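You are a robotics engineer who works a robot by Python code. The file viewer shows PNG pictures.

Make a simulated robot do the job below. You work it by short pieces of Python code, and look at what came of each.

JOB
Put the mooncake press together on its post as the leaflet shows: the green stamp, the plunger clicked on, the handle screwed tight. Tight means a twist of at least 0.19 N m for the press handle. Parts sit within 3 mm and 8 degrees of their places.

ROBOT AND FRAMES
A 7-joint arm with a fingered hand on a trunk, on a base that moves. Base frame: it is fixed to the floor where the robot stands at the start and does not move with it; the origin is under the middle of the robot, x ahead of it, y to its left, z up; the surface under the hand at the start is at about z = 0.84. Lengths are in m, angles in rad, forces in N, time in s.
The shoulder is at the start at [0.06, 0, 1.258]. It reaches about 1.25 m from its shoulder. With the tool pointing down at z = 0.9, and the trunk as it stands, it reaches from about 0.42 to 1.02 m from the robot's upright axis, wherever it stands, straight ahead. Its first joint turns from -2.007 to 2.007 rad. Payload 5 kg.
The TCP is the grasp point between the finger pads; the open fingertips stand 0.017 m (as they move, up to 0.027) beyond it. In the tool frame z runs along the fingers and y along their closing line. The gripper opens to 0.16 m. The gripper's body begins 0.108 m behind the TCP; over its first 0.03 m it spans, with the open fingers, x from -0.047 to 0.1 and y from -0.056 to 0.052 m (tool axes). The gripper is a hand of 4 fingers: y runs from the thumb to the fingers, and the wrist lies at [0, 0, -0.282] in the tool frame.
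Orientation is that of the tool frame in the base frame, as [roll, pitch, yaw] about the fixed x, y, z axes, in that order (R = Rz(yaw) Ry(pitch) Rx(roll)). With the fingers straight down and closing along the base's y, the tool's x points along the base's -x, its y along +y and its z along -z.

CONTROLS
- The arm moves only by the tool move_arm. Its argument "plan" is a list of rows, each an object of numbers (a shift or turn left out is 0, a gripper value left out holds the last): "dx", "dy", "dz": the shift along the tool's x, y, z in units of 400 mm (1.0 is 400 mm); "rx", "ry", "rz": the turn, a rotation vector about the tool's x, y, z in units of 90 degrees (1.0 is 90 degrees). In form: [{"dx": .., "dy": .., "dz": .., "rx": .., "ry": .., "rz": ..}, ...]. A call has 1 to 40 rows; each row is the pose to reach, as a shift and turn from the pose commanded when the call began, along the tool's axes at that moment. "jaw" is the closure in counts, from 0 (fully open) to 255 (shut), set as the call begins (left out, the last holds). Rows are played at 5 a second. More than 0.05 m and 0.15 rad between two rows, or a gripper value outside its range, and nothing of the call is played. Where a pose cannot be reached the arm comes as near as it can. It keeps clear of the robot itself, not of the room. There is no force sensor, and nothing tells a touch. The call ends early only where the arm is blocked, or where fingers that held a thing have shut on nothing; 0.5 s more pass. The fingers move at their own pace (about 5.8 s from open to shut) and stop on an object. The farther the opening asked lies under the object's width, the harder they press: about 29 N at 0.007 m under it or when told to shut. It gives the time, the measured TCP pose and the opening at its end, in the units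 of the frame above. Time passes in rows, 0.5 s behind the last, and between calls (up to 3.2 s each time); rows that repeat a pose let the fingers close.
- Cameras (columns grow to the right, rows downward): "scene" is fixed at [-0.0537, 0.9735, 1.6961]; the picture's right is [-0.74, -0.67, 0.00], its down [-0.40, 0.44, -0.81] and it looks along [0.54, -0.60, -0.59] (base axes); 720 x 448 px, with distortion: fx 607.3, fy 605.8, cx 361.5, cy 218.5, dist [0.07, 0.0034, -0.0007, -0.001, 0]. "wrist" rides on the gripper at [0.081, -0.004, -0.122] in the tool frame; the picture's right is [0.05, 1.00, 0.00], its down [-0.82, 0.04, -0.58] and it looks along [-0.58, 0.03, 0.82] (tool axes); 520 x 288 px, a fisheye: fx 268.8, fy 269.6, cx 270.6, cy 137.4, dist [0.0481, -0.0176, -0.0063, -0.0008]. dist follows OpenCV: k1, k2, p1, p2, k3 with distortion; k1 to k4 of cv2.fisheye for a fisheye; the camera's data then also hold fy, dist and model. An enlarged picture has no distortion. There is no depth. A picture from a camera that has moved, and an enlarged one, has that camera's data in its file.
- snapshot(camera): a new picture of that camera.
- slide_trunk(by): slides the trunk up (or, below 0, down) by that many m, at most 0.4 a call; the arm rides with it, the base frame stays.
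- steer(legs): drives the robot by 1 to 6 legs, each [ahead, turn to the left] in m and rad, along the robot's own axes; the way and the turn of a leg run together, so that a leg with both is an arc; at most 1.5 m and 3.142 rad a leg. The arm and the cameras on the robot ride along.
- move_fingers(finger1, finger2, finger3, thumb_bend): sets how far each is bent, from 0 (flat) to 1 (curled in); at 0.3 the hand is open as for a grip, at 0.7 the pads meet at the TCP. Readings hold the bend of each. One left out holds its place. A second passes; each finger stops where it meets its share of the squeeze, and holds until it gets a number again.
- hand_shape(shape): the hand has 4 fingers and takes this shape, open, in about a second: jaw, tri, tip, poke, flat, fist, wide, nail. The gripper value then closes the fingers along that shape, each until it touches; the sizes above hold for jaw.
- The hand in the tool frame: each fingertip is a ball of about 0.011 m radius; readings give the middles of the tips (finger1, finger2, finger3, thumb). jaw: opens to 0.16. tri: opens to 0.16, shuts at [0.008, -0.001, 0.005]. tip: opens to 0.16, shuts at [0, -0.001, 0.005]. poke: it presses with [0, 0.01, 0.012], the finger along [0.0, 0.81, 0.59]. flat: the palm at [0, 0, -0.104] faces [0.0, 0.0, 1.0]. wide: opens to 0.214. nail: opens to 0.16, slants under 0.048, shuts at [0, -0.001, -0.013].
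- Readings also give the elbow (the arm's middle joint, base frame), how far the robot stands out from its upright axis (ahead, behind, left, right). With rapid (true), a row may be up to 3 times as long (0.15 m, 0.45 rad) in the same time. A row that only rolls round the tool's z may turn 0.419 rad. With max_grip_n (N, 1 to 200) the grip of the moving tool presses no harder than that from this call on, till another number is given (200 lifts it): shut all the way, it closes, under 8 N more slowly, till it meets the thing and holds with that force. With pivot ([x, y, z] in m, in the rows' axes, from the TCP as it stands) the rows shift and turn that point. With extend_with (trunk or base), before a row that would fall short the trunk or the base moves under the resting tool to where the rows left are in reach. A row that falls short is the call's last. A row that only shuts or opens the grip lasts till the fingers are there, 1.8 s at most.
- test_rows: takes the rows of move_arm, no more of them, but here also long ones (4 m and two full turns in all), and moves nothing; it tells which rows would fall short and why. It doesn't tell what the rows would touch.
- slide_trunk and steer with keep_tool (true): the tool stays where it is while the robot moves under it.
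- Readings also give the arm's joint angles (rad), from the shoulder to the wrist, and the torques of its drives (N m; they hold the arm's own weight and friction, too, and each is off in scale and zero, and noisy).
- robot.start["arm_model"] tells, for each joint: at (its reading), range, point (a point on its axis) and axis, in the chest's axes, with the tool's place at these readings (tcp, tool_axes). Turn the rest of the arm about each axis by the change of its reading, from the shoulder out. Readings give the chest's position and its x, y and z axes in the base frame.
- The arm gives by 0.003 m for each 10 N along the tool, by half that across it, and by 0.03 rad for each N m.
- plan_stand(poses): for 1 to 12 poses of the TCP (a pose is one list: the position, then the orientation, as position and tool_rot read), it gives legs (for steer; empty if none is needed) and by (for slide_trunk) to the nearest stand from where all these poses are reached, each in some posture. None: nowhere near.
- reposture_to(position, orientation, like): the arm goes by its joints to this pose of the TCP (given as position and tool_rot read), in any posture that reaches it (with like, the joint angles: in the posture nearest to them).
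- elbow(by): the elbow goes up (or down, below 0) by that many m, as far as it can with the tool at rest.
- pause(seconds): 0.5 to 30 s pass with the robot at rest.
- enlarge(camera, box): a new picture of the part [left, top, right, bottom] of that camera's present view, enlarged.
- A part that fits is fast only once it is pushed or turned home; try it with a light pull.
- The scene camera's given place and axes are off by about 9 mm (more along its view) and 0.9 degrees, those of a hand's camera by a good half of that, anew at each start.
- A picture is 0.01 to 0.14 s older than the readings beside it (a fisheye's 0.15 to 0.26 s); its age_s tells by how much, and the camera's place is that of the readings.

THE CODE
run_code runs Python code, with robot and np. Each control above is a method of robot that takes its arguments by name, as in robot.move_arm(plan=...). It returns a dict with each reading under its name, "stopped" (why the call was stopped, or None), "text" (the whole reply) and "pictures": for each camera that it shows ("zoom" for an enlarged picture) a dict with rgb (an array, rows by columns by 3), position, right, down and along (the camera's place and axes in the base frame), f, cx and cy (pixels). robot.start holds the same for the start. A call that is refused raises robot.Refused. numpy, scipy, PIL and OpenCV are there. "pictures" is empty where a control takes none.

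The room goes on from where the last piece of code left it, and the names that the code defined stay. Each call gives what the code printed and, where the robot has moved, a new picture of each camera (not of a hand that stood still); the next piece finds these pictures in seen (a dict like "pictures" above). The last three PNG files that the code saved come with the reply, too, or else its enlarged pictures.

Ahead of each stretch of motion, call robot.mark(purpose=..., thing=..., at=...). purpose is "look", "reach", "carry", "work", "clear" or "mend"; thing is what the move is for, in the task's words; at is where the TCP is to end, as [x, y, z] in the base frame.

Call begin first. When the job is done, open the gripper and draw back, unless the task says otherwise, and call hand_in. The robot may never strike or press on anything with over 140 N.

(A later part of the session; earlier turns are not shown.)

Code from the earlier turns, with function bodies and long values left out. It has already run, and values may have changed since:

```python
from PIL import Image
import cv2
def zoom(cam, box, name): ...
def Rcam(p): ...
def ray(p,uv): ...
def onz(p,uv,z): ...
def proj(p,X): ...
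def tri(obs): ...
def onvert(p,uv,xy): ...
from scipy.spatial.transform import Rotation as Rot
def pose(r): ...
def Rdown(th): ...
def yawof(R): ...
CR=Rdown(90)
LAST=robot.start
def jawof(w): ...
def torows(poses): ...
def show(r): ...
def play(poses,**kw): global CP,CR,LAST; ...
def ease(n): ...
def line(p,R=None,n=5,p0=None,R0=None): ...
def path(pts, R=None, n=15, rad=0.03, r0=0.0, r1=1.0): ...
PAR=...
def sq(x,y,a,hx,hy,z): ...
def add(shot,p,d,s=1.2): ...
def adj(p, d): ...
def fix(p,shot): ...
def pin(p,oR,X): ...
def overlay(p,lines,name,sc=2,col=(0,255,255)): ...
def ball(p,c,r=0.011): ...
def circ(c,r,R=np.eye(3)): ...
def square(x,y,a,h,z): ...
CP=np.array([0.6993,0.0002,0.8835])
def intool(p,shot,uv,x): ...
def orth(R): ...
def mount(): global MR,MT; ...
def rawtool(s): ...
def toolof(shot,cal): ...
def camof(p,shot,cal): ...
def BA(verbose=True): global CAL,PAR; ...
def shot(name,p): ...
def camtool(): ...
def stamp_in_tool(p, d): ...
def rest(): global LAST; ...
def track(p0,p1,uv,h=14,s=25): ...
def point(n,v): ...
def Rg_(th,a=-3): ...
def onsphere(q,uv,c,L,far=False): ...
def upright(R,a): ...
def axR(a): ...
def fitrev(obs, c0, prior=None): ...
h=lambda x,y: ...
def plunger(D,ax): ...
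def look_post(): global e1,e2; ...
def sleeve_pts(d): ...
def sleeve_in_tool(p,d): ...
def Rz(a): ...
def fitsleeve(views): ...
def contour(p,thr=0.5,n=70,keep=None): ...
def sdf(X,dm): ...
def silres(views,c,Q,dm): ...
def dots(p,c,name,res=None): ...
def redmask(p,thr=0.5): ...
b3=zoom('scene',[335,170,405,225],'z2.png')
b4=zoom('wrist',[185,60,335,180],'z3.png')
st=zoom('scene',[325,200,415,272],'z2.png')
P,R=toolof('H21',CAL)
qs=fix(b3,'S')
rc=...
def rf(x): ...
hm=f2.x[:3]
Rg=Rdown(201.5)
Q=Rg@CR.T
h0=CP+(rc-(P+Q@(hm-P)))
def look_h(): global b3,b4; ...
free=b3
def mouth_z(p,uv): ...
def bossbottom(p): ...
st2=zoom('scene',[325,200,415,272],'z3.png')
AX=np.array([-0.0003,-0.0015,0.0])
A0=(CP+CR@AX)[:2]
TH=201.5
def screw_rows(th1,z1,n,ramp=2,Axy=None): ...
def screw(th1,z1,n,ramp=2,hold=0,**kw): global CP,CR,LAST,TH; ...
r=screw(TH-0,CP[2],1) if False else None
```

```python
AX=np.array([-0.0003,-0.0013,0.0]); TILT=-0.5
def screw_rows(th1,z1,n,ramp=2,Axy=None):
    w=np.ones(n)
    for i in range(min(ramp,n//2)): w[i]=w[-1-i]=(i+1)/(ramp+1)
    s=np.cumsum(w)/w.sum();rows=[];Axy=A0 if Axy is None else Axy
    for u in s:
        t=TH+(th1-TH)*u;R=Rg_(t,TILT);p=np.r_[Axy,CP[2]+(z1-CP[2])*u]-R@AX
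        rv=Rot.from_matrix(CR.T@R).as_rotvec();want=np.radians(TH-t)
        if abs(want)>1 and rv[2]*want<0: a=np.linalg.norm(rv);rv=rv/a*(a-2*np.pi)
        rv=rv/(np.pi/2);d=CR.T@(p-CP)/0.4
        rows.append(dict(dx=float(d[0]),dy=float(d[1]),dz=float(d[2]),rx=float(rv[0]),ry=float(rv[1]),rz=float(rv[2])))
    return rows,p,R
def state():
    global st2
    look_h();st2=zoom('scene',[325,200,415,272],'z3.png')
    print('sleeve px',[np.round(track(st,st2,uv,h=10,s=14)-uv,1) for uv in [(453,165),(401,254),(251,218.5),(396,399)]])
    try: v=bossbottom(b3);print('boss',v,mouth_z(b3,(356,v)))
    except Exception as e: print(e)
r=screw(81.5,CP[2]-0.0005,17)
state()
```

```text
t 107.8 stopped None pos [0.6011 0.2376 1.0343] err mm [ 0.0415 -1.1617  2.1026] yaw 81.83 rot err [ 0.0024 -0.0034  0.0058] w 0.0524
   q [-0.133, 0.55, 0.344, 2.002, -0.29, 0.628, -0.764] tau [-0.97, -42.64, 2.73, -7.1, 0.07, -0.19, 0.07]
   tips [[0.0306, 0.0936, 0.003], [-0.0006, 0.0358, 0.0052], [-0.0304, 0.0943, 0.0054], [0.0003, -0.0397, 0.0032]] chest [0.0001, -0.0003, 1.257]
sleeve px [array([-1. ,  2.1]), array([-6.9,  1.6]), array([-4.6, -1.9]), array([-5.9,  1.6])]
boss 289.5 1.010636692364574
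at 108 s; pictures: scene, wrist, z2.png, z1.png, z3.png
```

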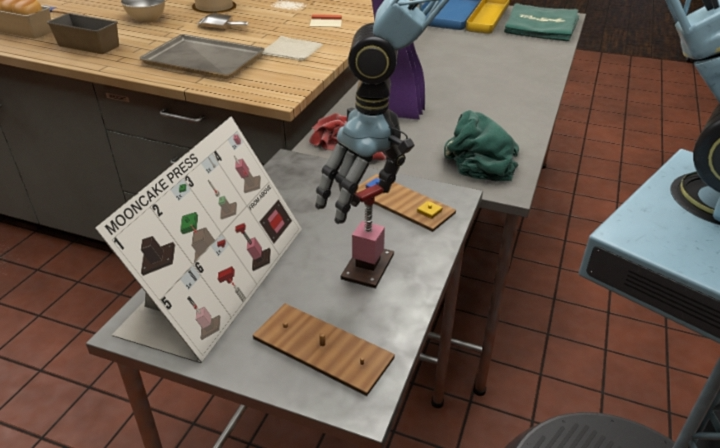

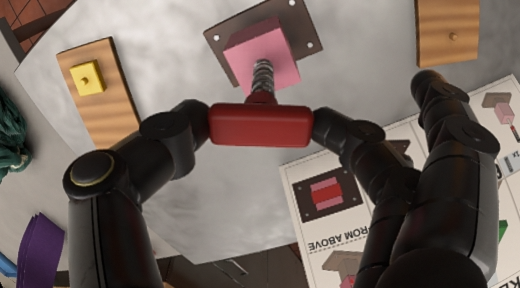

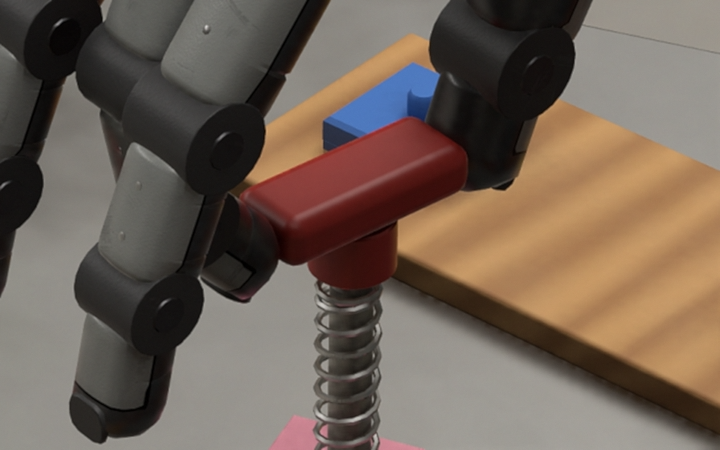

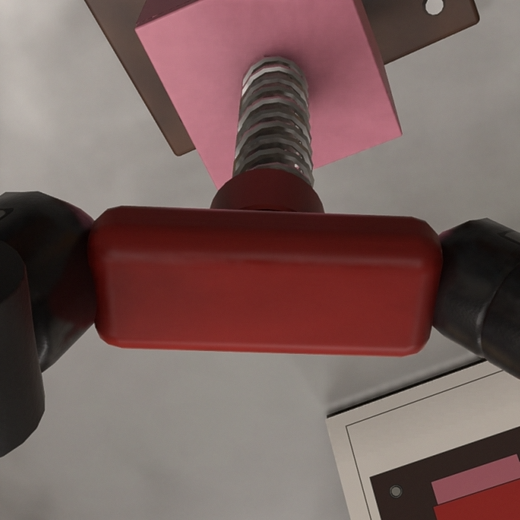

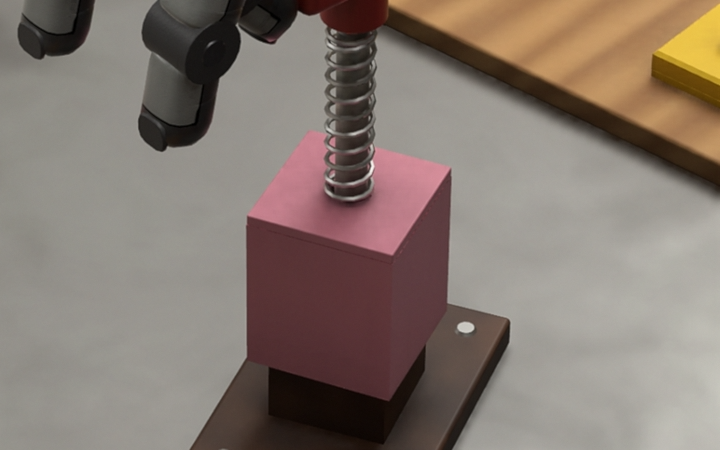

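```python
im=Image.open('leaf.png').crop((770,560,1090,980)).resize((960,1260),Image.BICUBIC);im.save('z1.png')
```

```text
at 108 s; pictures: z1.png
```

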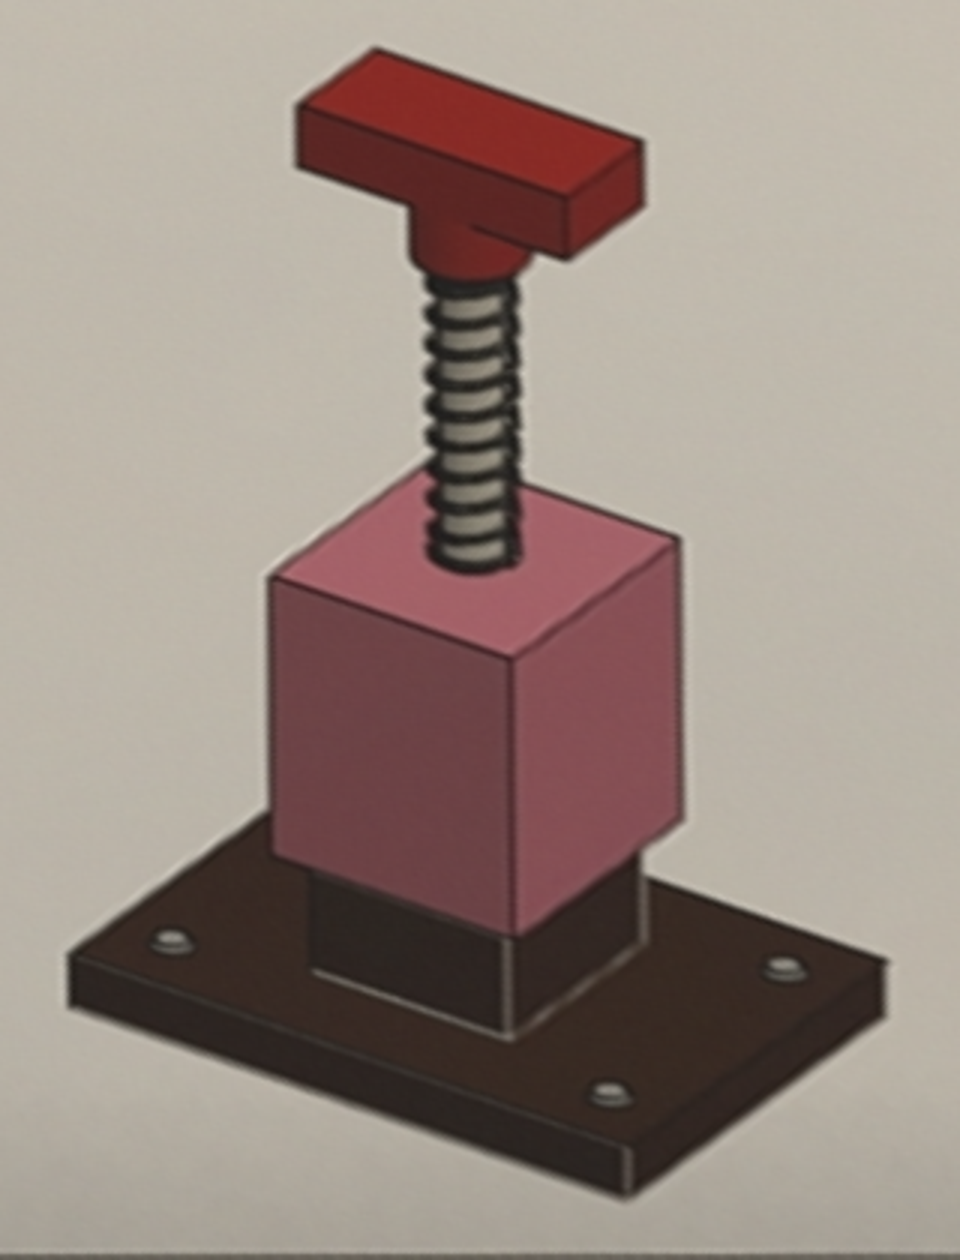

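```python
rows,_,_=screw_rows(-158.5,CP[2]-0.001,31);print(robot.test_rows(plan=rows)['text'][:200]);print([round(w['rz'],2) for w in rows])
r=screw(-158.5,CP[2]-0.001,31)
state()
```

```text
every row is in reach
fingertips at the last pose, as now bent (base frame): [[0.523, 0.174, 1.028], [0.566, 0.224, 1.026], [0.501, 0.23, 1.027], [0.636, 0.251, 1.027]]
[0.03, 0.09, 0.18, 0.28, 0.37, 0.46, 0.55, 0.64, 0.74, 0.83, 0.92, 1.01, 1.1, 1.2, 1.29, 1.38, 1.47, 1.56, 1.66, 1.75, 1.84, 1.93, 2.02, 2.11, 2.21, 2.3, 2.39, 2.48, 2.57, 2.64, 2.67]
t 114.5 stopped None pos [0.6007 0.2368 1.0342] err mm [0.6365 0.1239 2.9912] yaw -158.07 rot err [-0.0025  0.001   0.0075] w 0.0525
   q [-0.976, 0.653, -0.716, 1.99, 0.628, 0.744, 2.635] tau [1.36, -41.44, -5.15, -5.46, -0.22, 0.01, -0.03]
   tips [[0.0306, 0.0936, 0.003], [-0.0006, 0.0358, 0.0052], [-0.0304, 0.0943, 0.0054], [-0.0006, -0.0378, 0.004]] chest [0.0002, -0.0002, 1.257]
sleeve px [array([-0.2,  2.1]), array([-5.9,  0.8]), array([-3.7, -3.5]), array([-7. ,  1.3])]
boss 290.5 1.0103394851233065
at 114 s; pictures: scene, wrist, z2.png, z1.png, z3.png
```

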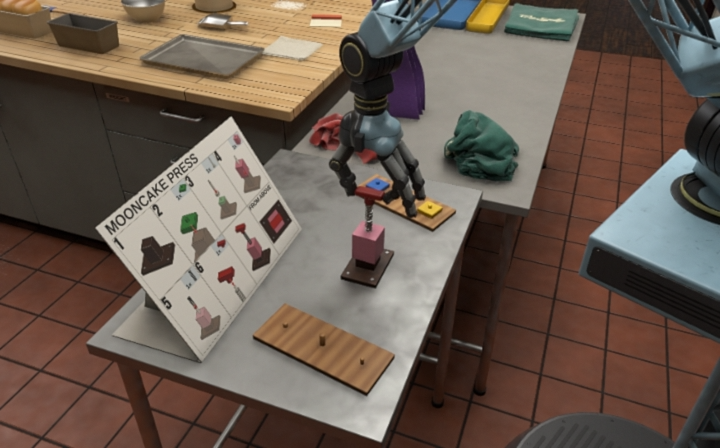

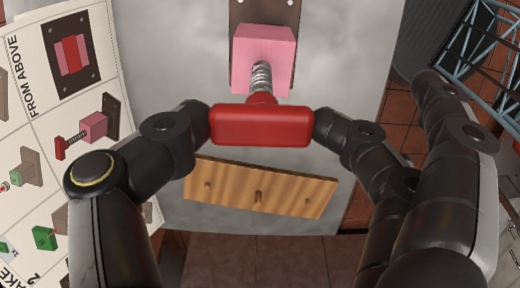

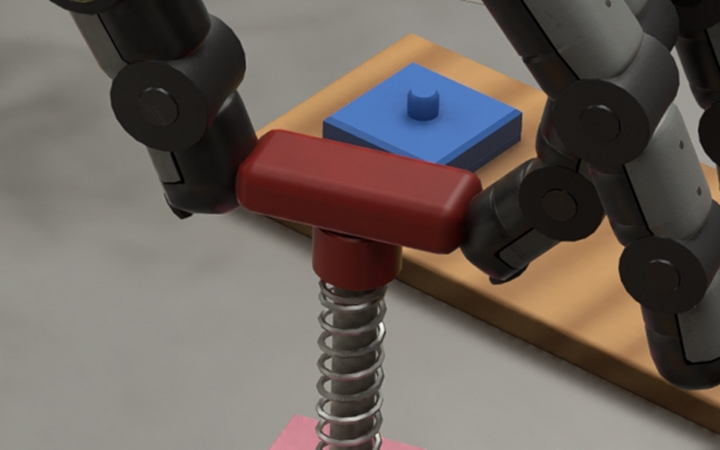

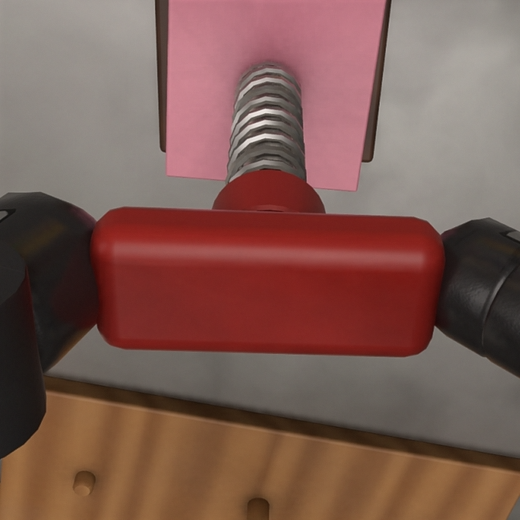

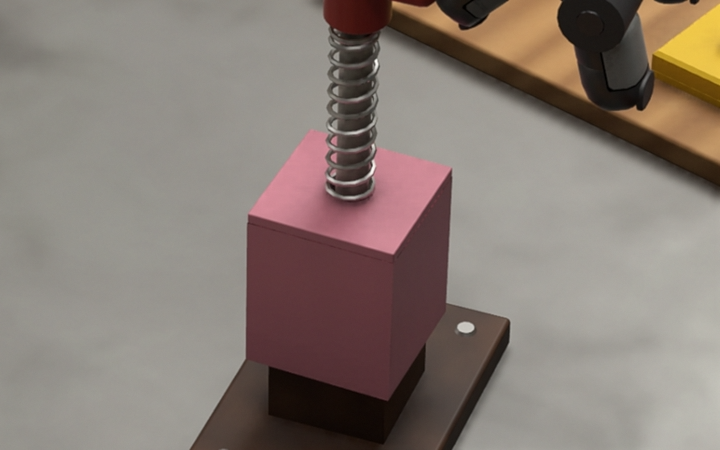

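```python
T1=(b3,b4,st2)
def rewind(deg,z):
    global CP,CR,TH,LAST
    n=int(np.ceil(deg/23))+1;w=np.ones(n);w[0]=w[-1]=0.5;s=np.cumsum(w)/w.sum()
    p=np.r_[CP[:2],z];d=CR.T@(p-CP)/0.4;base=dict(dx=float(d[0]),dy=float(d[1]),dz=float(d[2]))
    half={k:v*0.6 for k,v in base.items()}
    rows=[half,half,base]+[dict(base,rz=float(-deg*u/90)) for u in s]
    r=robot.move_arm(plan=rows,jaw=jawof(0.073))
    CP=p;CR=CR@Rz(-deg);TH+=deg;LAST=r;show(r);return r
robot.mark(purpose='reach',thing='handle',at=[CP[0],CP[1],1.0355])
r=rewind(360,1.0355)
state()
```

```text
t 119.0 stopped None pos [0.6005 0.2358 1.0369] err mm [ 0.4365 -0.8761  1.4   ] yaw -158.07 rot err [-0.0014 -0.0018  0.0076] w 0.0727
   q [0.227, 0.695, 0.824, 1.995, -0.73, 0.785, -2.491] tau [-0.44, -47.19, 8.14, -6.4, 0.11, 0.2, -0.06]
   tips [[0.0306, 0.1235, -0.0147], [0.0, 0.047, 0.0055], [-0.0302, 0.1247, -0.0144], [0.0009, -0.0486, 0.0037]] chest [0.0007, -0.0006, 1.2574]
sleeve px [array([-1.2, -0.8]), array([0.4, 0.3]), array([-0.3,  1.4]), array([0.3, 0.3])]
boss 292.5 1.0097448106644862
at 119 s; pictures: scene, wrist, z2.png, z1.png, z3.png
```

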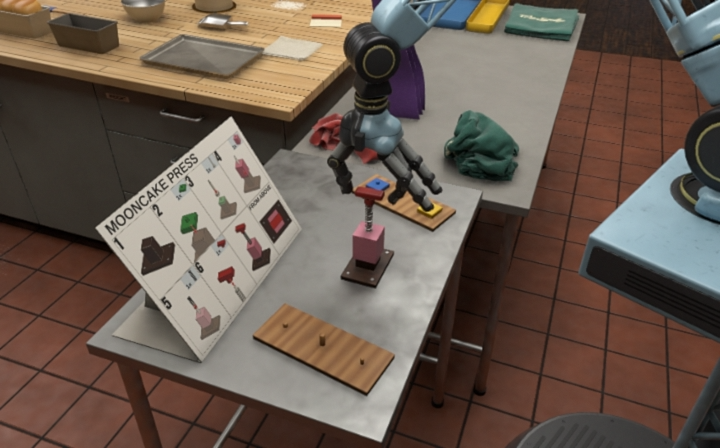

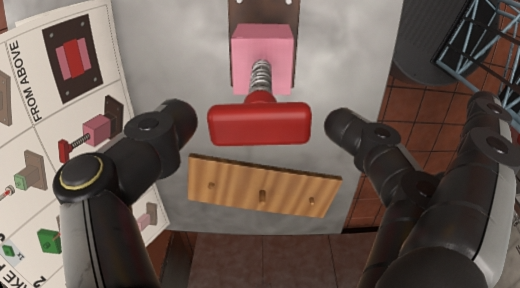

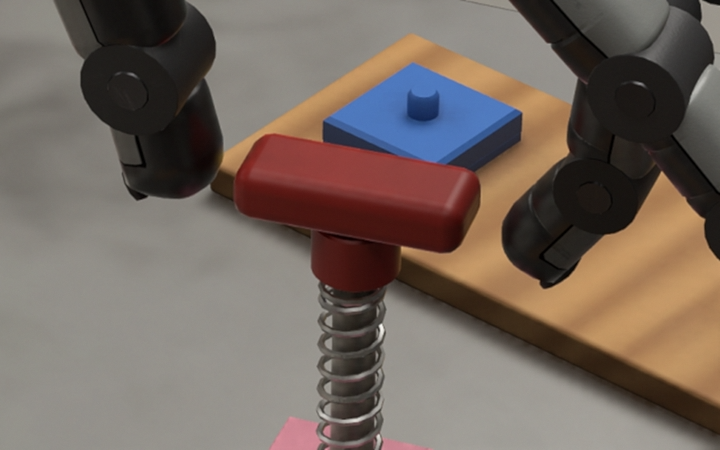

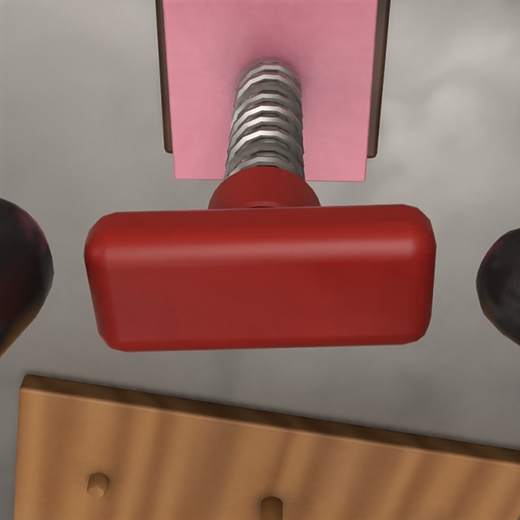

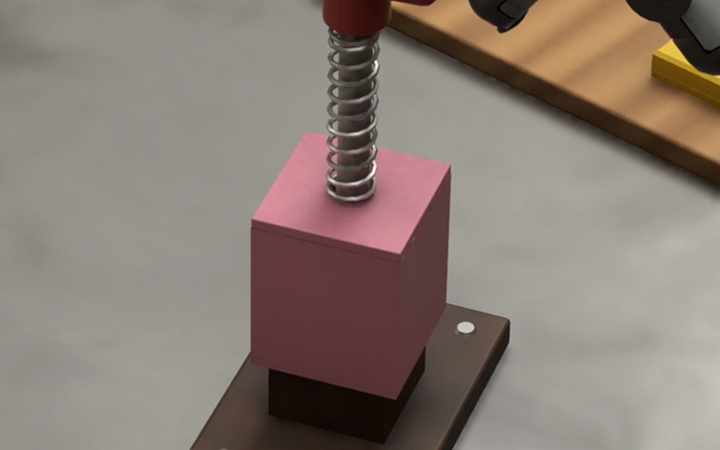

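```python
TILT=0.0;A0=np.array([0.6014,0.2376]);TH=205.3
Rg=Rdown(TH);g=np.r_[A0,1.0347]-Rg@AX
r=play([(g,Rg)]*4,jaw=255,max_grip_n=13)
robot.mark(purpose='work',thing='handle',at=[A0[0],A0[1],1.032])
state()
```

```text
t 120.3 stopped None pos [0.601  0.2381 1.035 ] err mm [0.6471 1.3268 0.3   ] yaw -154.80 rot err [ 0.0016 -0.001  -0.0018] w 0.0551
   q [0.236, 0.698, 0.834, 2.0, -0.747, 0.778, -2.532] tau [0.11, -45.25, 7.68, -6.58, -0.05, 0.26, 0.0]
   tips [[0.0303, 0.1236, -0.0128], [0.0004, 0.0373, 0.0065], [-0.0301, 0.1216, -0.0131], [-0.0004, -0.0404, 0.0037]] chest [0.0005, -0.0002, 1.2573]
sleeve px [array([-1.2, -0.3]), array([0.5, 0.1]), array([-0.1,  1.1]), array([0.1, 0.3])]
boss 292.5 1.0097448106644862
at 120 s; pictures: scene, wrist, z2.png, z1.png, z3.png
```

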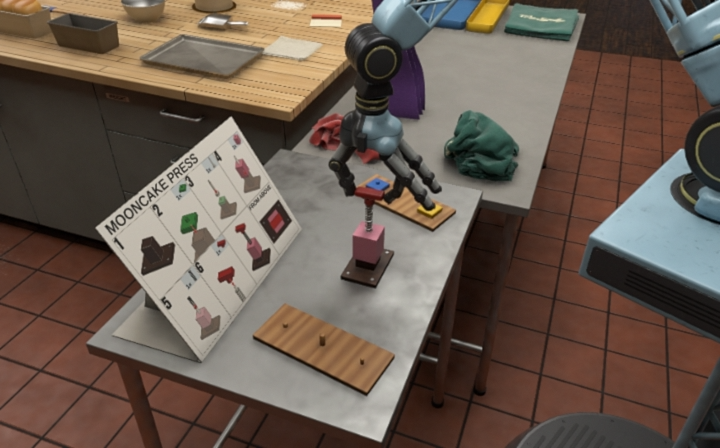

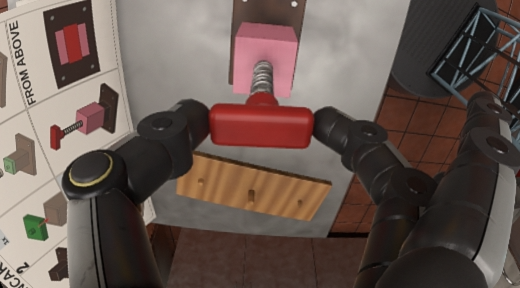

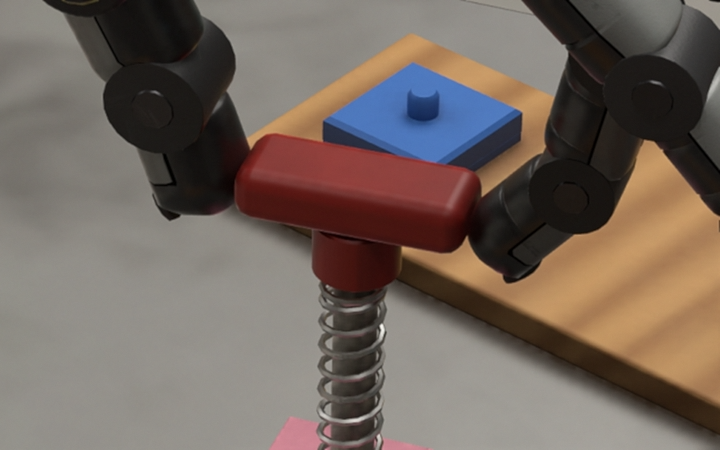

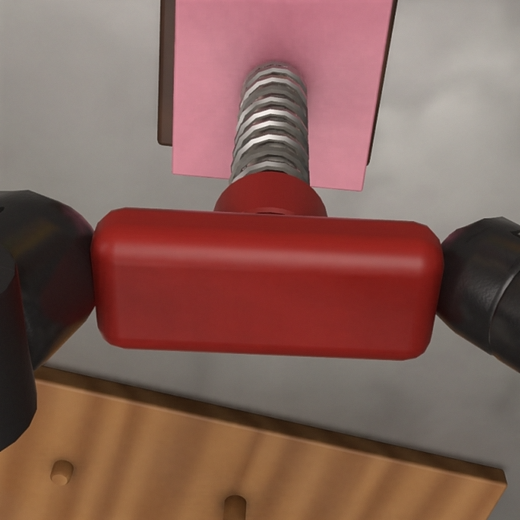

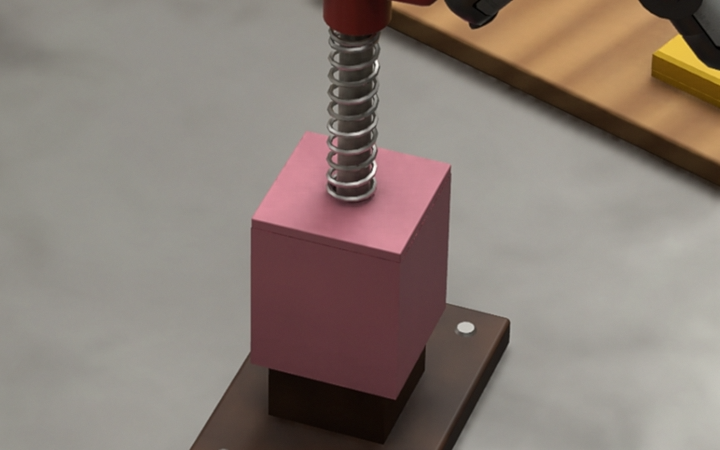

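```python
def screw_rows(th1,z1,n,ramp=2,Axy=None):
    w=np.ones(n)
    for i in range(min(ramp,n//2)): w[i]=w[-1-i]=(i+1)/(ramp+1)
    s=np.cumsum(w)/w.sum();rows=[];Axy=A0 if Axy is None else Axy
    adv=(th1-TH)/360*0.0015; pre=z1-CP[2]-adv
    for i,u in enumerate(s):
        t=TH+(th1-TH)*u;R=Rg_(t,TILT);p=np.r_[Axy,CP[2]+adv*u+pre*min(1,(i+1)/min(n,4))]-R@AX
        rv=Rot.from_matrix(CR.T@R).as_rotvec();want=np.radians(TH-t)
        if abs(want)>1 and rv[2]*want<0: a=np.linalg.norm(rv);rv=rv/a*(a-2*np.pi)
        rv=rv/(np.pi/2);d=CR.T@(p-CP)/0.4
        rows.append(dict(dx=float(d[0]),dy=float(d[1]),dz=float(d[2]),rx=float(rv[0]),ry=float(rv[1]),rz=float(rv[2])))
    return rows,p,R
def barslope(p):
    m=redmask(p,0.45);xs=np.arange(140,390,5);ys=[np.where(m[250:400,x])[0].max()+250 for x in xs]
    k=np.polyfit(xs,ys,1);return round(np.degrees(np.arctan(k[0])),2),round(np.polyval(k,265),1)
print(barslope(b4))
r=screw(TH-300,1.0318,38)
state();print(barslope(b4))
```

```text
(np.float64(2.43), np.float64(352.6))
t 128.4 stopped None pos [0.6023 0.2354 1.0335] err mm [ 0.7075 -0.8798  1.7   ] yaw -94.81 rot err [ 0.0015 -0.0011 -0.002 ] w 0.0538
   q [-0.778, 0.576, -0.457, 1.997, 0.405, 0.658, 1.714] tau [1.38, -45.16, -3.11, -5.7, -0.27, 0.27, -0.04]
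   tips [[0.0306, 0.0949, 0.0039], [-0.0002, 0.0367, 0.0058], [-0.0297, 0.094, 0.0051], [0.0, -0.0388, 0.003]] chest [0.0004, -0.0001, 1.2574]
sleeve px [array([-0.8,  2.1]), array([-5.4, -0.7]), array([-3.6, -4.2]), array([-6.3,  0.8])]
boss 292.5 1.0097448106644862
(np.float64(1.94), np.float64(354.6))
at 128 s; pictures: scene, wrist, z2.png, z1.png, z3.png
```

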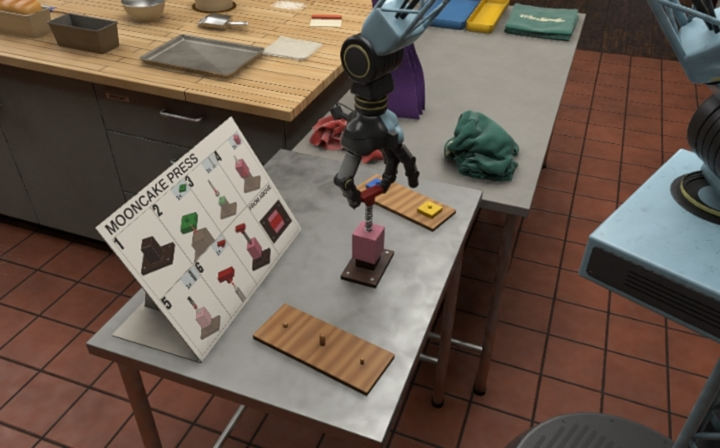

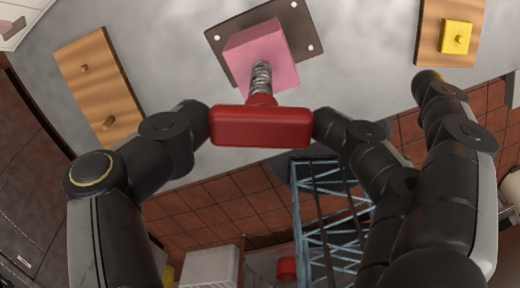

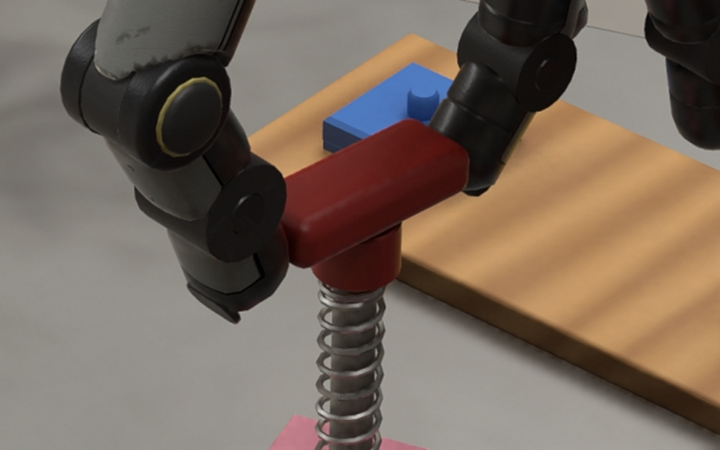

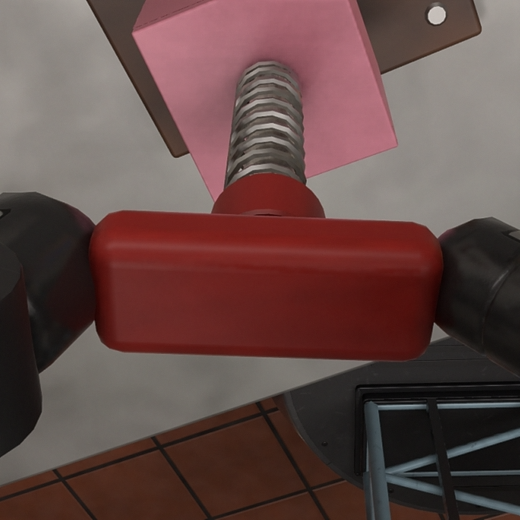

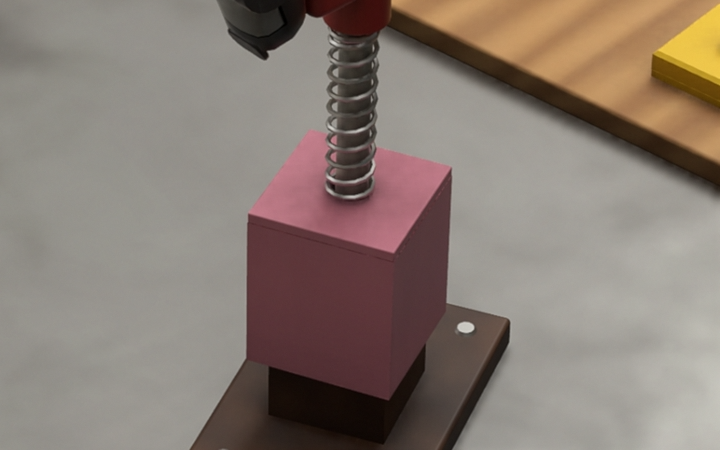

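```python
from scipy.ndimage import map_coordinates,gaussian_filter1d
def profile(p):
    m=redmask(p,0.55);yb=int(bossbottom(p));xs=np.where(m[yb-26,290:420])[0]+290;xc=(xs.min()+xs.max())/2 if len(xs) and np.ptp(xs)<94 else 356
    ys=np.arange(260,440,0.1);out=[]
    for c in range(3): out.append(np.mean([map_coordinates(p['rgb'][...,c].astype(float),[ys,xc+dx-(ys-265)*0.028],order=3) for dx in range(-6,7,2)],0))
    return ys,np.array(out)
REFP=profile(T1[0])
def gap(p):
    ys,pr=profile(p);red=gaussian_filter1d(pr[0]-pr[1],6);yb=bossbottom(p)
    hi=red[(ys>yb-10)&(ys<yb-5)].mean();lo=red[(ys>yb+4)&(ys<yb+9)].mean();w=(ys>yb-5)&(ys<yb+4)
    e=ys[w][0]+np.clip((red[w]-lo)/(hi-lo),0,1).sum()*0.1
    w=(ys>310)&(ys<410);ref=REFP[1][1][w];best=max(np.arange(-60,61),key=lambda k:np.corrcoef(ref,np.roll(pr[1],-k)[w])[0,1])*0.1
    return 'boss edge %.2f, spring shift %.2f, boss on spring %.2f px'%(e,best,e-best)
T2=(b3,b4,st2)
print(gap(T1[0]));print(gap(b3));print(gap(free))
Image.fromarray(np.hstack([cv2.resize(p['rgb'][220:350,305:410],None,fx=4,fy=4,interpolation=cv2.INTER_CUBIC) for p in (qs,T1[0],b3)])).save('z1.png')
```

```text
boss edge 289.95, spring shift 0.00, boss on spring 289.95 px
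boss edge 291.06, spring shift -2.20, boss on spring 293.26 px
boss edge 274.46, spring shift 1.20, boss on spring 273.26 px
at 128 s; pictures: z1.png
```

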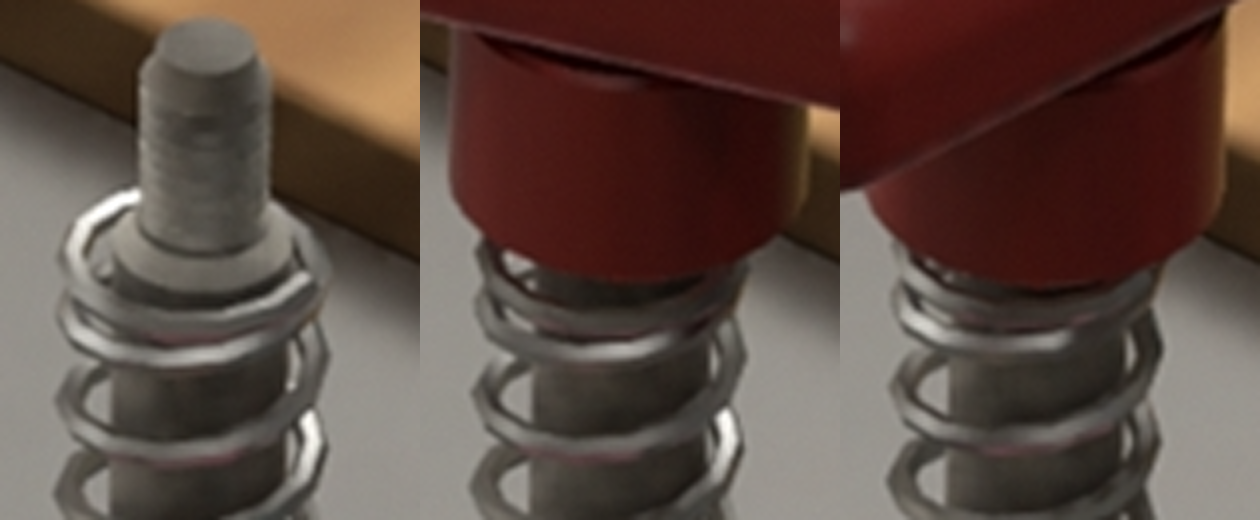

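```python
r=screw(-158.5,1.0316,10)
state();print(barslope(b4),gap(b3))
sl_=barslope(b4)[0]
if abs(sl_-1.9)<1.0 and not r['stopped']:
    robot.mark(purpose='reach',thing='handle',at=[CP[0],CP[1],1.034])
    r=rewind(363.5,1.034)
    state();print(barslope(b4),gap(b3))
```

```text
t 130.8 stopped None pos [0.6005 0.2369 1.0329] err mm [0.1996 0.0556 1.3   ] yaw -158.70 rot err [ 0.0011 -0.0002 -0.0034] w 0.0538
   q [-0.983, 0.653, -0.723, 2.0, 0.651, 0.73, 2.625] tau [-0.03, -43.95, -5.66, -5.8, 0.12, 0.33, -0.05]
   tips [[0.0306, 0.0949, 0.0039], [-0.0002, 0.0367, 0.0058], [-0.0297, 0.094, 0.0051], [0.0, -0.0388, 0.003]] chest [0.0004, 0.0001, 1.2574]
sleeve px [array([-1. ,  2.7]), array([-5.6,  1.5]), array([-3.8, -2.3]), array([-6.2,  1.2])]
boss 296.5 1.0085544207812163
(np.float64(2.06), np.float64(355.2)) boss edge 295.23, spring shift 1.40, boss on spring 293.83 px
t 135.3 stopped None pos [0.6011 0.2364 1.0352] err mm [ 0.7996 -0.4444  1.2   ] yaw -154.57 rot err [ 0.0006 -0.0059  0.0075] w 0.0718
   q [0.232, 0.695, 0.833, 2.002, -0.75, 0.777, -2.531] tau [-0.09, -46.65, 8.21, -6.69, 0.19, 0.25, 0.06]
   tips [[0.0302, 0.1236, -0.0153], [-0.0003, 0.0474, 0.0058], [-0.0292, 0.1253, -0.0152], [-0.0001, -0.0492, 0.0041]] chest [0.0006, -0.0003, 1.2567]
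sleeve px [array([-2.7,  2.1]), array([-2. ,  1.5]), array([-2.1,  1.9]), array([-1.8,  1.6])]
boss 299.5 1.007660716329053
(np.float64(0.78), np.float64(349.6)) boss edge 296.66, spring shift 3.10, boss on spring 293.56 px
at 135 s; pictures: scene, wrist, z2.png, z1.png, z3.png
```

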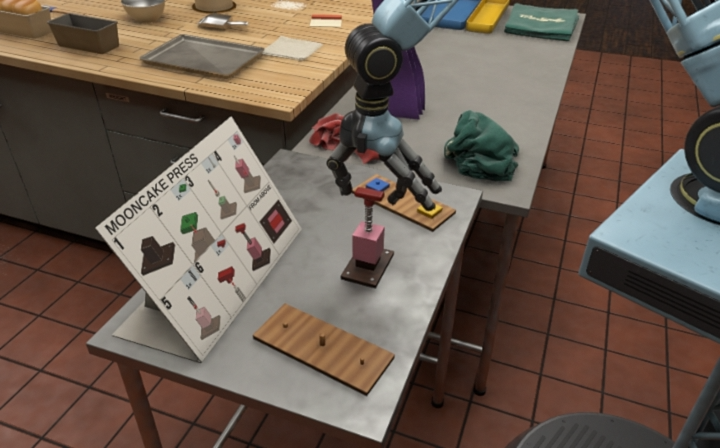

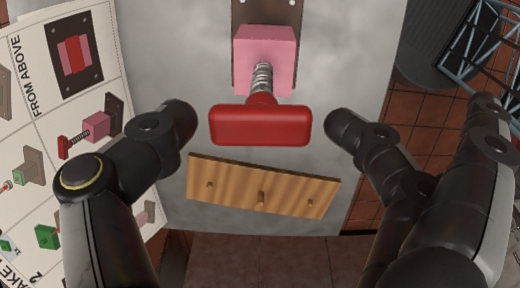

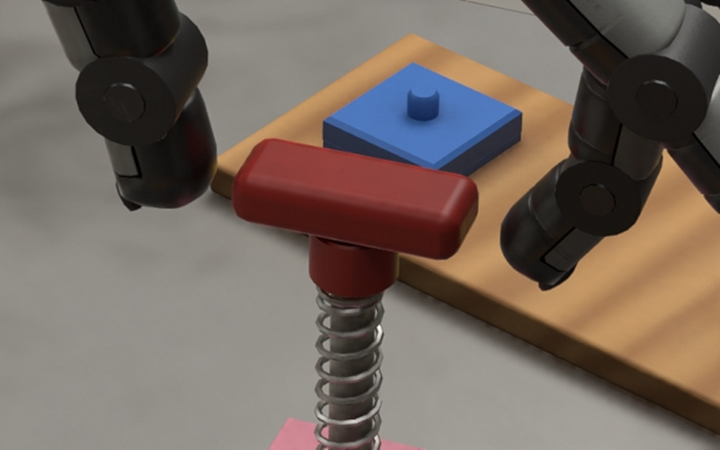

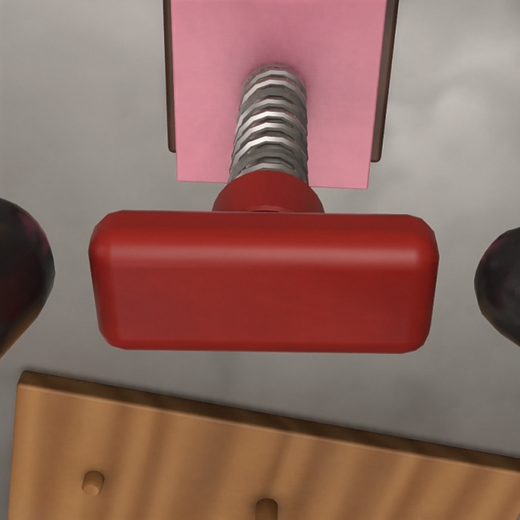

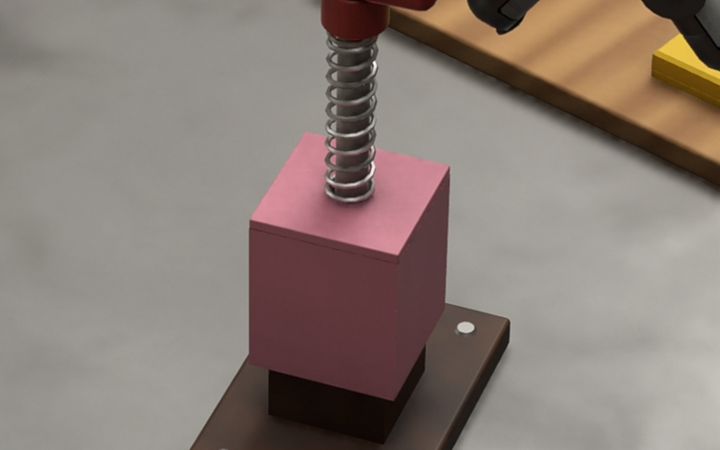

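```python
TH=205.8;Rg=Rdown(TH);g=np.r_[A0,1.0338]-Rg@AX
r=play([(g,Rg)]*4,jaw=255,max_grip_n=13)
look_h();print(barslope(b4),gap(b3));s0_=barslope(b4)[0]
robot.mark(purpose='work',thing='handle',at=[A0[0],A0[1],1.0305])
for th,z,n in ((-10,1.0313,28),(-95,1.031,12),(-158.5,1.0307,10)):
    r=screw(th,z,n);state();print(barslope(b4),gap(b3))
    if r['stopped'] or s0_-barslope(b4)[0]>1.3 or r['joint torques'][6]>0.1: print('resists');break
```

```text
t 136.5 stopped None pos [0.6008 0.2362 1.0351] err mm [ 0.4398 -0.5641  1.3   ] yaw -154.11 rot err [ 0.0025 -0.0028  0.0015] w 0.0549
   q [0.237, 0.698, 0.836, 2.002, -0.747, 0.777, -2.543] tau [0.75, -46.07, 7.96, -6.12, -0.03, 0.22, -0.05]
   tips [[0.0297, 0.1238, -0.0142], [0.0004, 0.0376, 0.0065], [-0.0303, 0.1236, -0.0129], [-0.0003, -0.041, 0.0043]] chest [0.0005, -0.0002, 1.2566]
(np.float64(3.96), np.float64(353.8)) boss edge 297.04, spring shift 3.20, boss on spring 293.84 px
t 142.6 stopped None pos [0.6026 0.2388 1.0334] err mm [-0.1323  1.1303  2.1   ] yaw -10.13 rot err [ 0.0011  0.0004 -0.0023] w 0.0535
   q [-0.483, 0.534, -0.087, 1.991, 0.079, 0.62, 0.522] tau [1.16, -45.93, -0.74, -6.83, -0.2, -0.34, -0.05]
   tips [[0.0296, 0.0957, 0.0049], [-0.0006, 0.036, 0.0063], [-0.0297, 0.0969, 0.0039], [0.0005, -0.0385, 0.0042]] chest [0.0002, -0.0, 1.2566]
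sleeve px [array([-1.2,  0.2]), array([-5.7, -1.8]), array([-4. , -4.2]), array([-5.5,  0. ])]
boss 293.5 1.009447343371217
(np.float64(3.39), np.float64(356.8)) boss edge 293.05, spring shift -3.10, boss on spring 296.15 px
t 145.4 stopped None pos [0.6025 0.2373 1.032 ] err mm [0.9144 1.0212 1.    ] yaw -95.27 rot err [ 0.0016 -0.0001 -0.0047] w 0.0535
   q [-0.78, 0.576, -0.459, 1.997, 0.408, 0.656, 1.721] tau [1.44, -44.45, -3.25, -6.19, -0.31, 0.45, -0.01]
   tips [[0.0296, 0.0957, 0.0049], [-0.0006, 0.036, 0.0063], [-0.0297, 0.0969, 0.0039], [0.0005, -0.0385, 0.0042]] chest [0.0005, 0.0001, 1.2567]
sleeve px [array([-0.9,  2.6]), array([-5.1,  0.1]), array([-3.3, -3.8]), array([-6.4,  0.8])]
boss 296.5 1.0085544207812163
(np.float64(3.45), np.float64(356.0)) boss edge 296.39, spring shift -1.00, boss on spring 297.39 px
t 147.7 stopped None pos [0.6009 0.2369 1.0331] err mm [0.5996 0.0556 2.4   ] yaw -158.30 rot err [-0.0009 -0.0031  0.0036] w 0.0535
   q [-0.991, 0.658, -0.737, 2.0, 0.66, 0.731, 2.611] tau [0.88, -43.28, -5.7, -5.34, 0.4, 0.36, 0.34]
   tips [[0.0296, 0.0957, 0.0049], [-0.0006, 0.036, 0.0063], [-0.0297, 0.0969, 0.0039], [0.0005, -0.0385, 0.0042]] chest [0.0004, -0.0001, 1.2571]
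sleeve px [array([-0.8,  3. ]), array([-6.7,  1.9]), array([-4.2, -2.4]), array([-6.8,  1.3])]
boss 300.5 1.0073626409205625
(np.float64(2.42), np.float64(356.2)) boss edge 299.66, spring shift 1.90, boss on spring 297.76 px
resists
at 148 s; pictures: scene, wrist, z2.png, z1.png, z3.png
```

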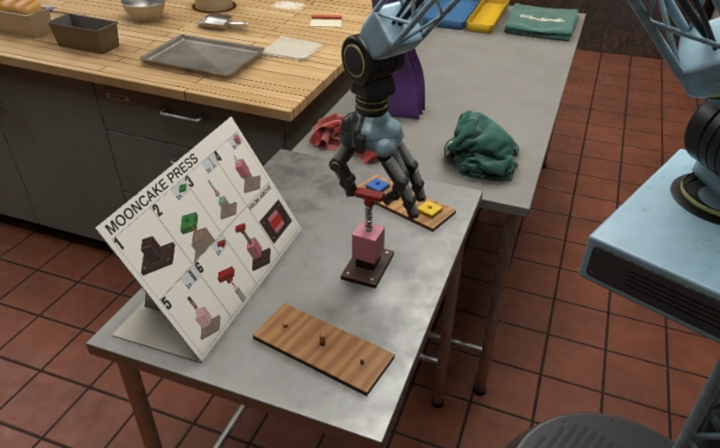

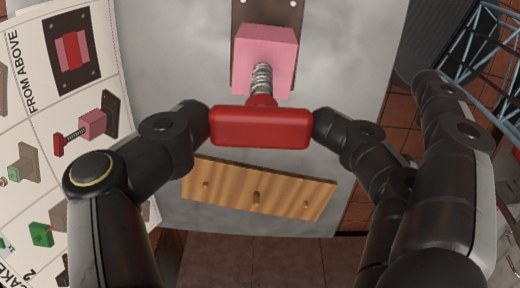

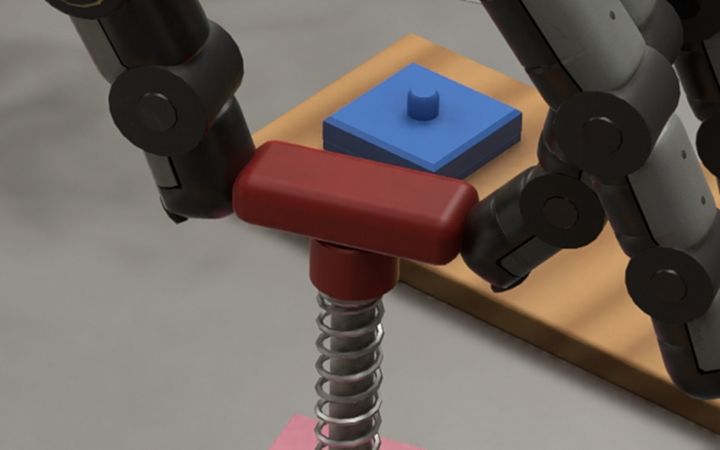

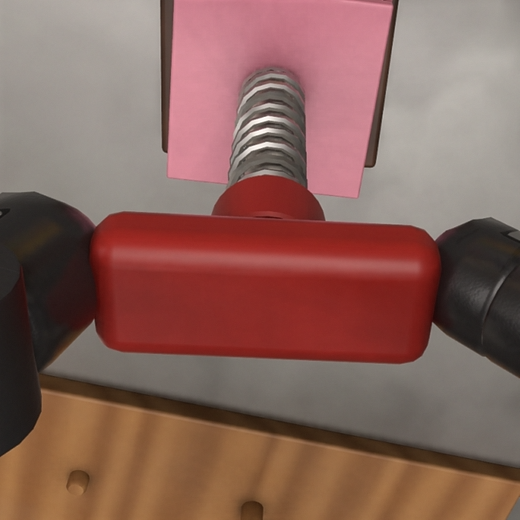

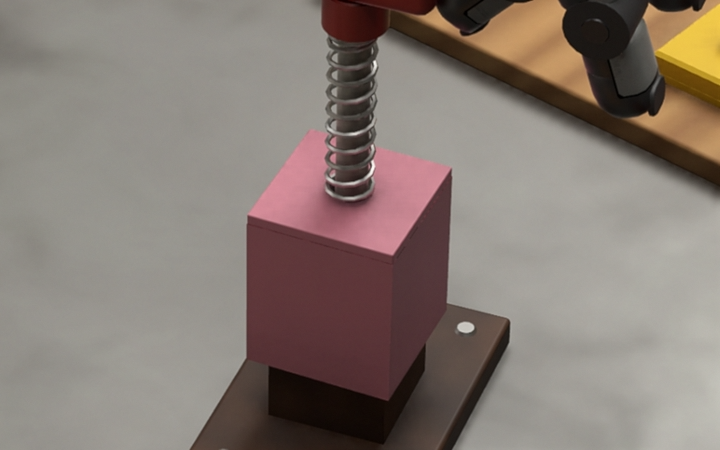

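```python
ts=[]
for i in range(4):
    r=robot.pause(seconds=0.5);ts.append(r['joint torques'][6])
LAST=r;show(r);print(ts,np.mean(ts))
state();print(barslope(b4),gap(b3))
```

```text
t 149.7 stopped None pos [0.6011 0.2368 1.0331] err mm [ 0.7996 -0.0444  2.4   ] yaw -158.30 rot err [-0.0009 -0.0031  0.0036] w 0.0535
   q [-0.991, 0.66, -0.737, 2.0, 0.658, 0.733, 2.611] tau [-0.1, -43.92, -5.57, -5.91, 0.3, 0.5, 0.32]
   tips [[0.0296, 0.0957, 0.0049], [-0.0006, 0.036, 0.0063], [-0.0297, 0.0969, 0.0039], [0.0005, -0.0385, 0.0042]] chest [0.0004, -0.0001, 1.2571]
[0.42, 0.32, 0.38, 0.32] 0.36000000000000004
sleeve px [array([-0.8,  3. ]), array([-6.8,  1.7]), array([-4.3, -2.5]), array([-6.8,  1.4])]
boss 299.5 1.007660716329053
(np.float64(2.48), np.float64(356.2)) boss edge 299.35, spring shift 1.50, boss on spring 297.85 px
at 150 s; pictures: scene, wrist, z2.png, z1.png, z3.png
```

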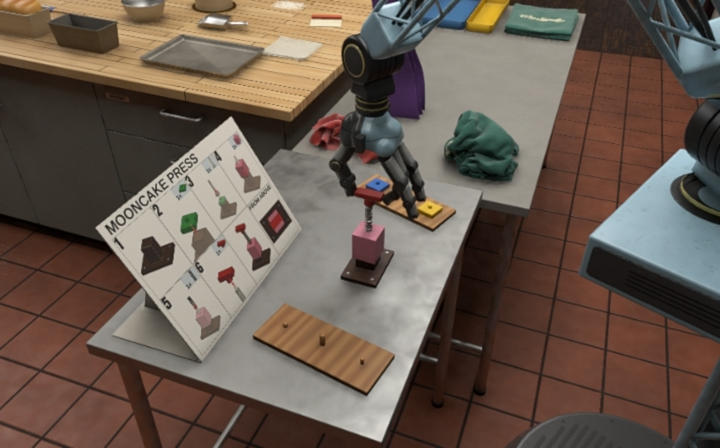

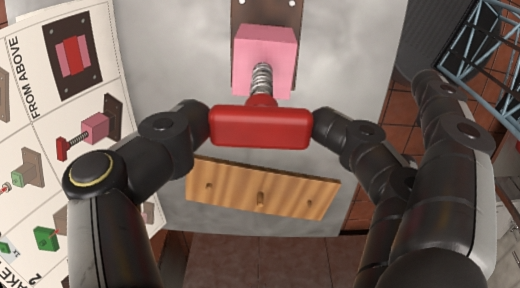

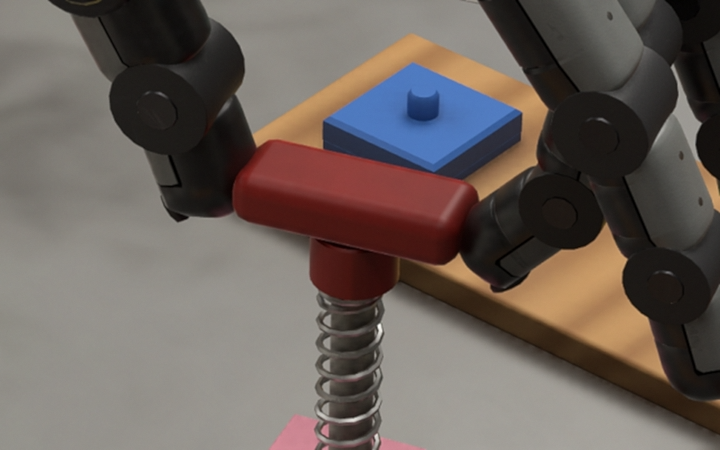

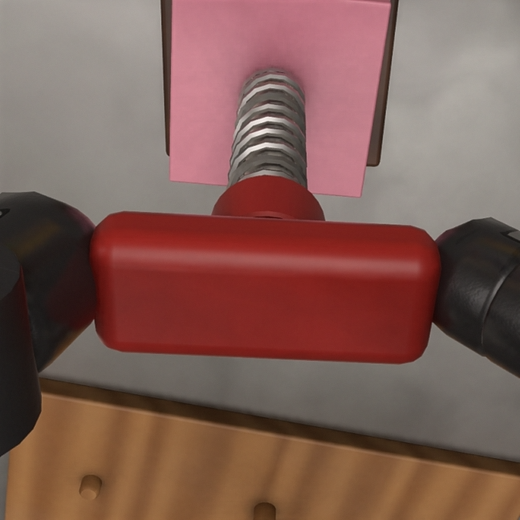

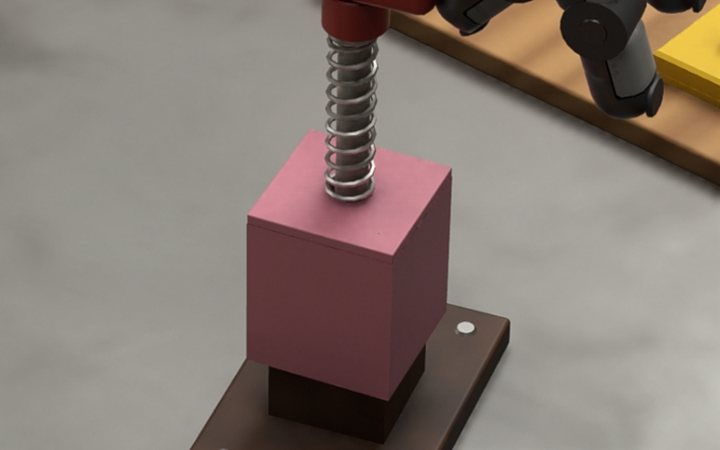

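```python
tight=gap(b3)
end=np.array([0.585,0.215,1.17])
robot.mark(purpose='clear',thing='handle',at=end.tolist())
p1=np.r_[CP[:2],1.0325]
pl=[(np.r_[CP[:2],1.0318],CR),(p1,CR),(p1,CR)]
keep=CP.copy();CP=p1;pl+=path([p1+[0,0,0.07],end],n=9,rad=0.035);CP=keep
r=play(pl,jaw=jawof(0.1),max_grip_n=30)
state();print(tight,'|',gap(b3))
fin=zoom('scene',[305,175,435,290],'z2.png')
wf=zoom('wrist',[190,0,350,120],'z1.png')
x=fitsleeve([(fix(st2,'S'),{k:track(st,st2,uv,h=10,s=14) for k,uv in dict(kt_mm=(453,165),kt_mp=(401,254),kt_pp=(251,218.5),kt_pm=(309,131),k0_mp=(396,399)).items()},1)])
pts=onz(fix(st2,'S'),[track(st,st2,uv,h=10,s=14) for uv in [(453,165),(401,254),(251,218.5),(309,131)]],0.9395)
e=pts[2]-pts[1]+pts[3]-pts[0];print('sleeve centre - post',pts.mean(0)[:2]-[PAR['px'],PAR['py']],'yaw',np.degrees(np.arctan2(e[1],e[0])),PAR['pa'],x[3:])
```

```text
t 152.5 stopped None pos [0.5833 0.2158 1.1708] err mm [-1.7  0.8  0.8] yaw -158.47 rot err [-0.0005 -0.0041  0.0006] w 0.0987
   q [-1.138, 0.443, -0.922, 1.984, 0.442, 0.923, 2.756] tau [0.59, -35.71, -5.2, -9.62, -0.15, 0.38, 0.01]
   tips [[0.0308, 0.1229, -0.0145], [-0.0002, 0.0605, 0.0061], [-0.0299, 0.1251, -0.0151], [0.0008, -0.0616, 0.0041]] chest [0.0004, -0.0, 1.2571]
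sleeve px [array([-1.2,  1.7]), array([-5.8,  1.1]), array([-4.1, -1.7]), array([-5.5,  1.2])]
boss 299.5 1.007660716329053
boss edge 299.35, spring shift 1.50, boss on spring 297.85 px | boss edge 298.97, spring shift 1.30, boss on spring 297.67 px
[ 0.1 -0.2 -0.4  0.2  0.6 -0.3 -0.3  0.   0.1  0.2]
sleeve centre - post [-0.0001  0.0005] yaw 20.29257016348026 21.661912156714244 [ 0.0004  0.0015 -0.0229]
at 153 s; pictures: scene, wrist, z3.png, z2.png, z1.png
```

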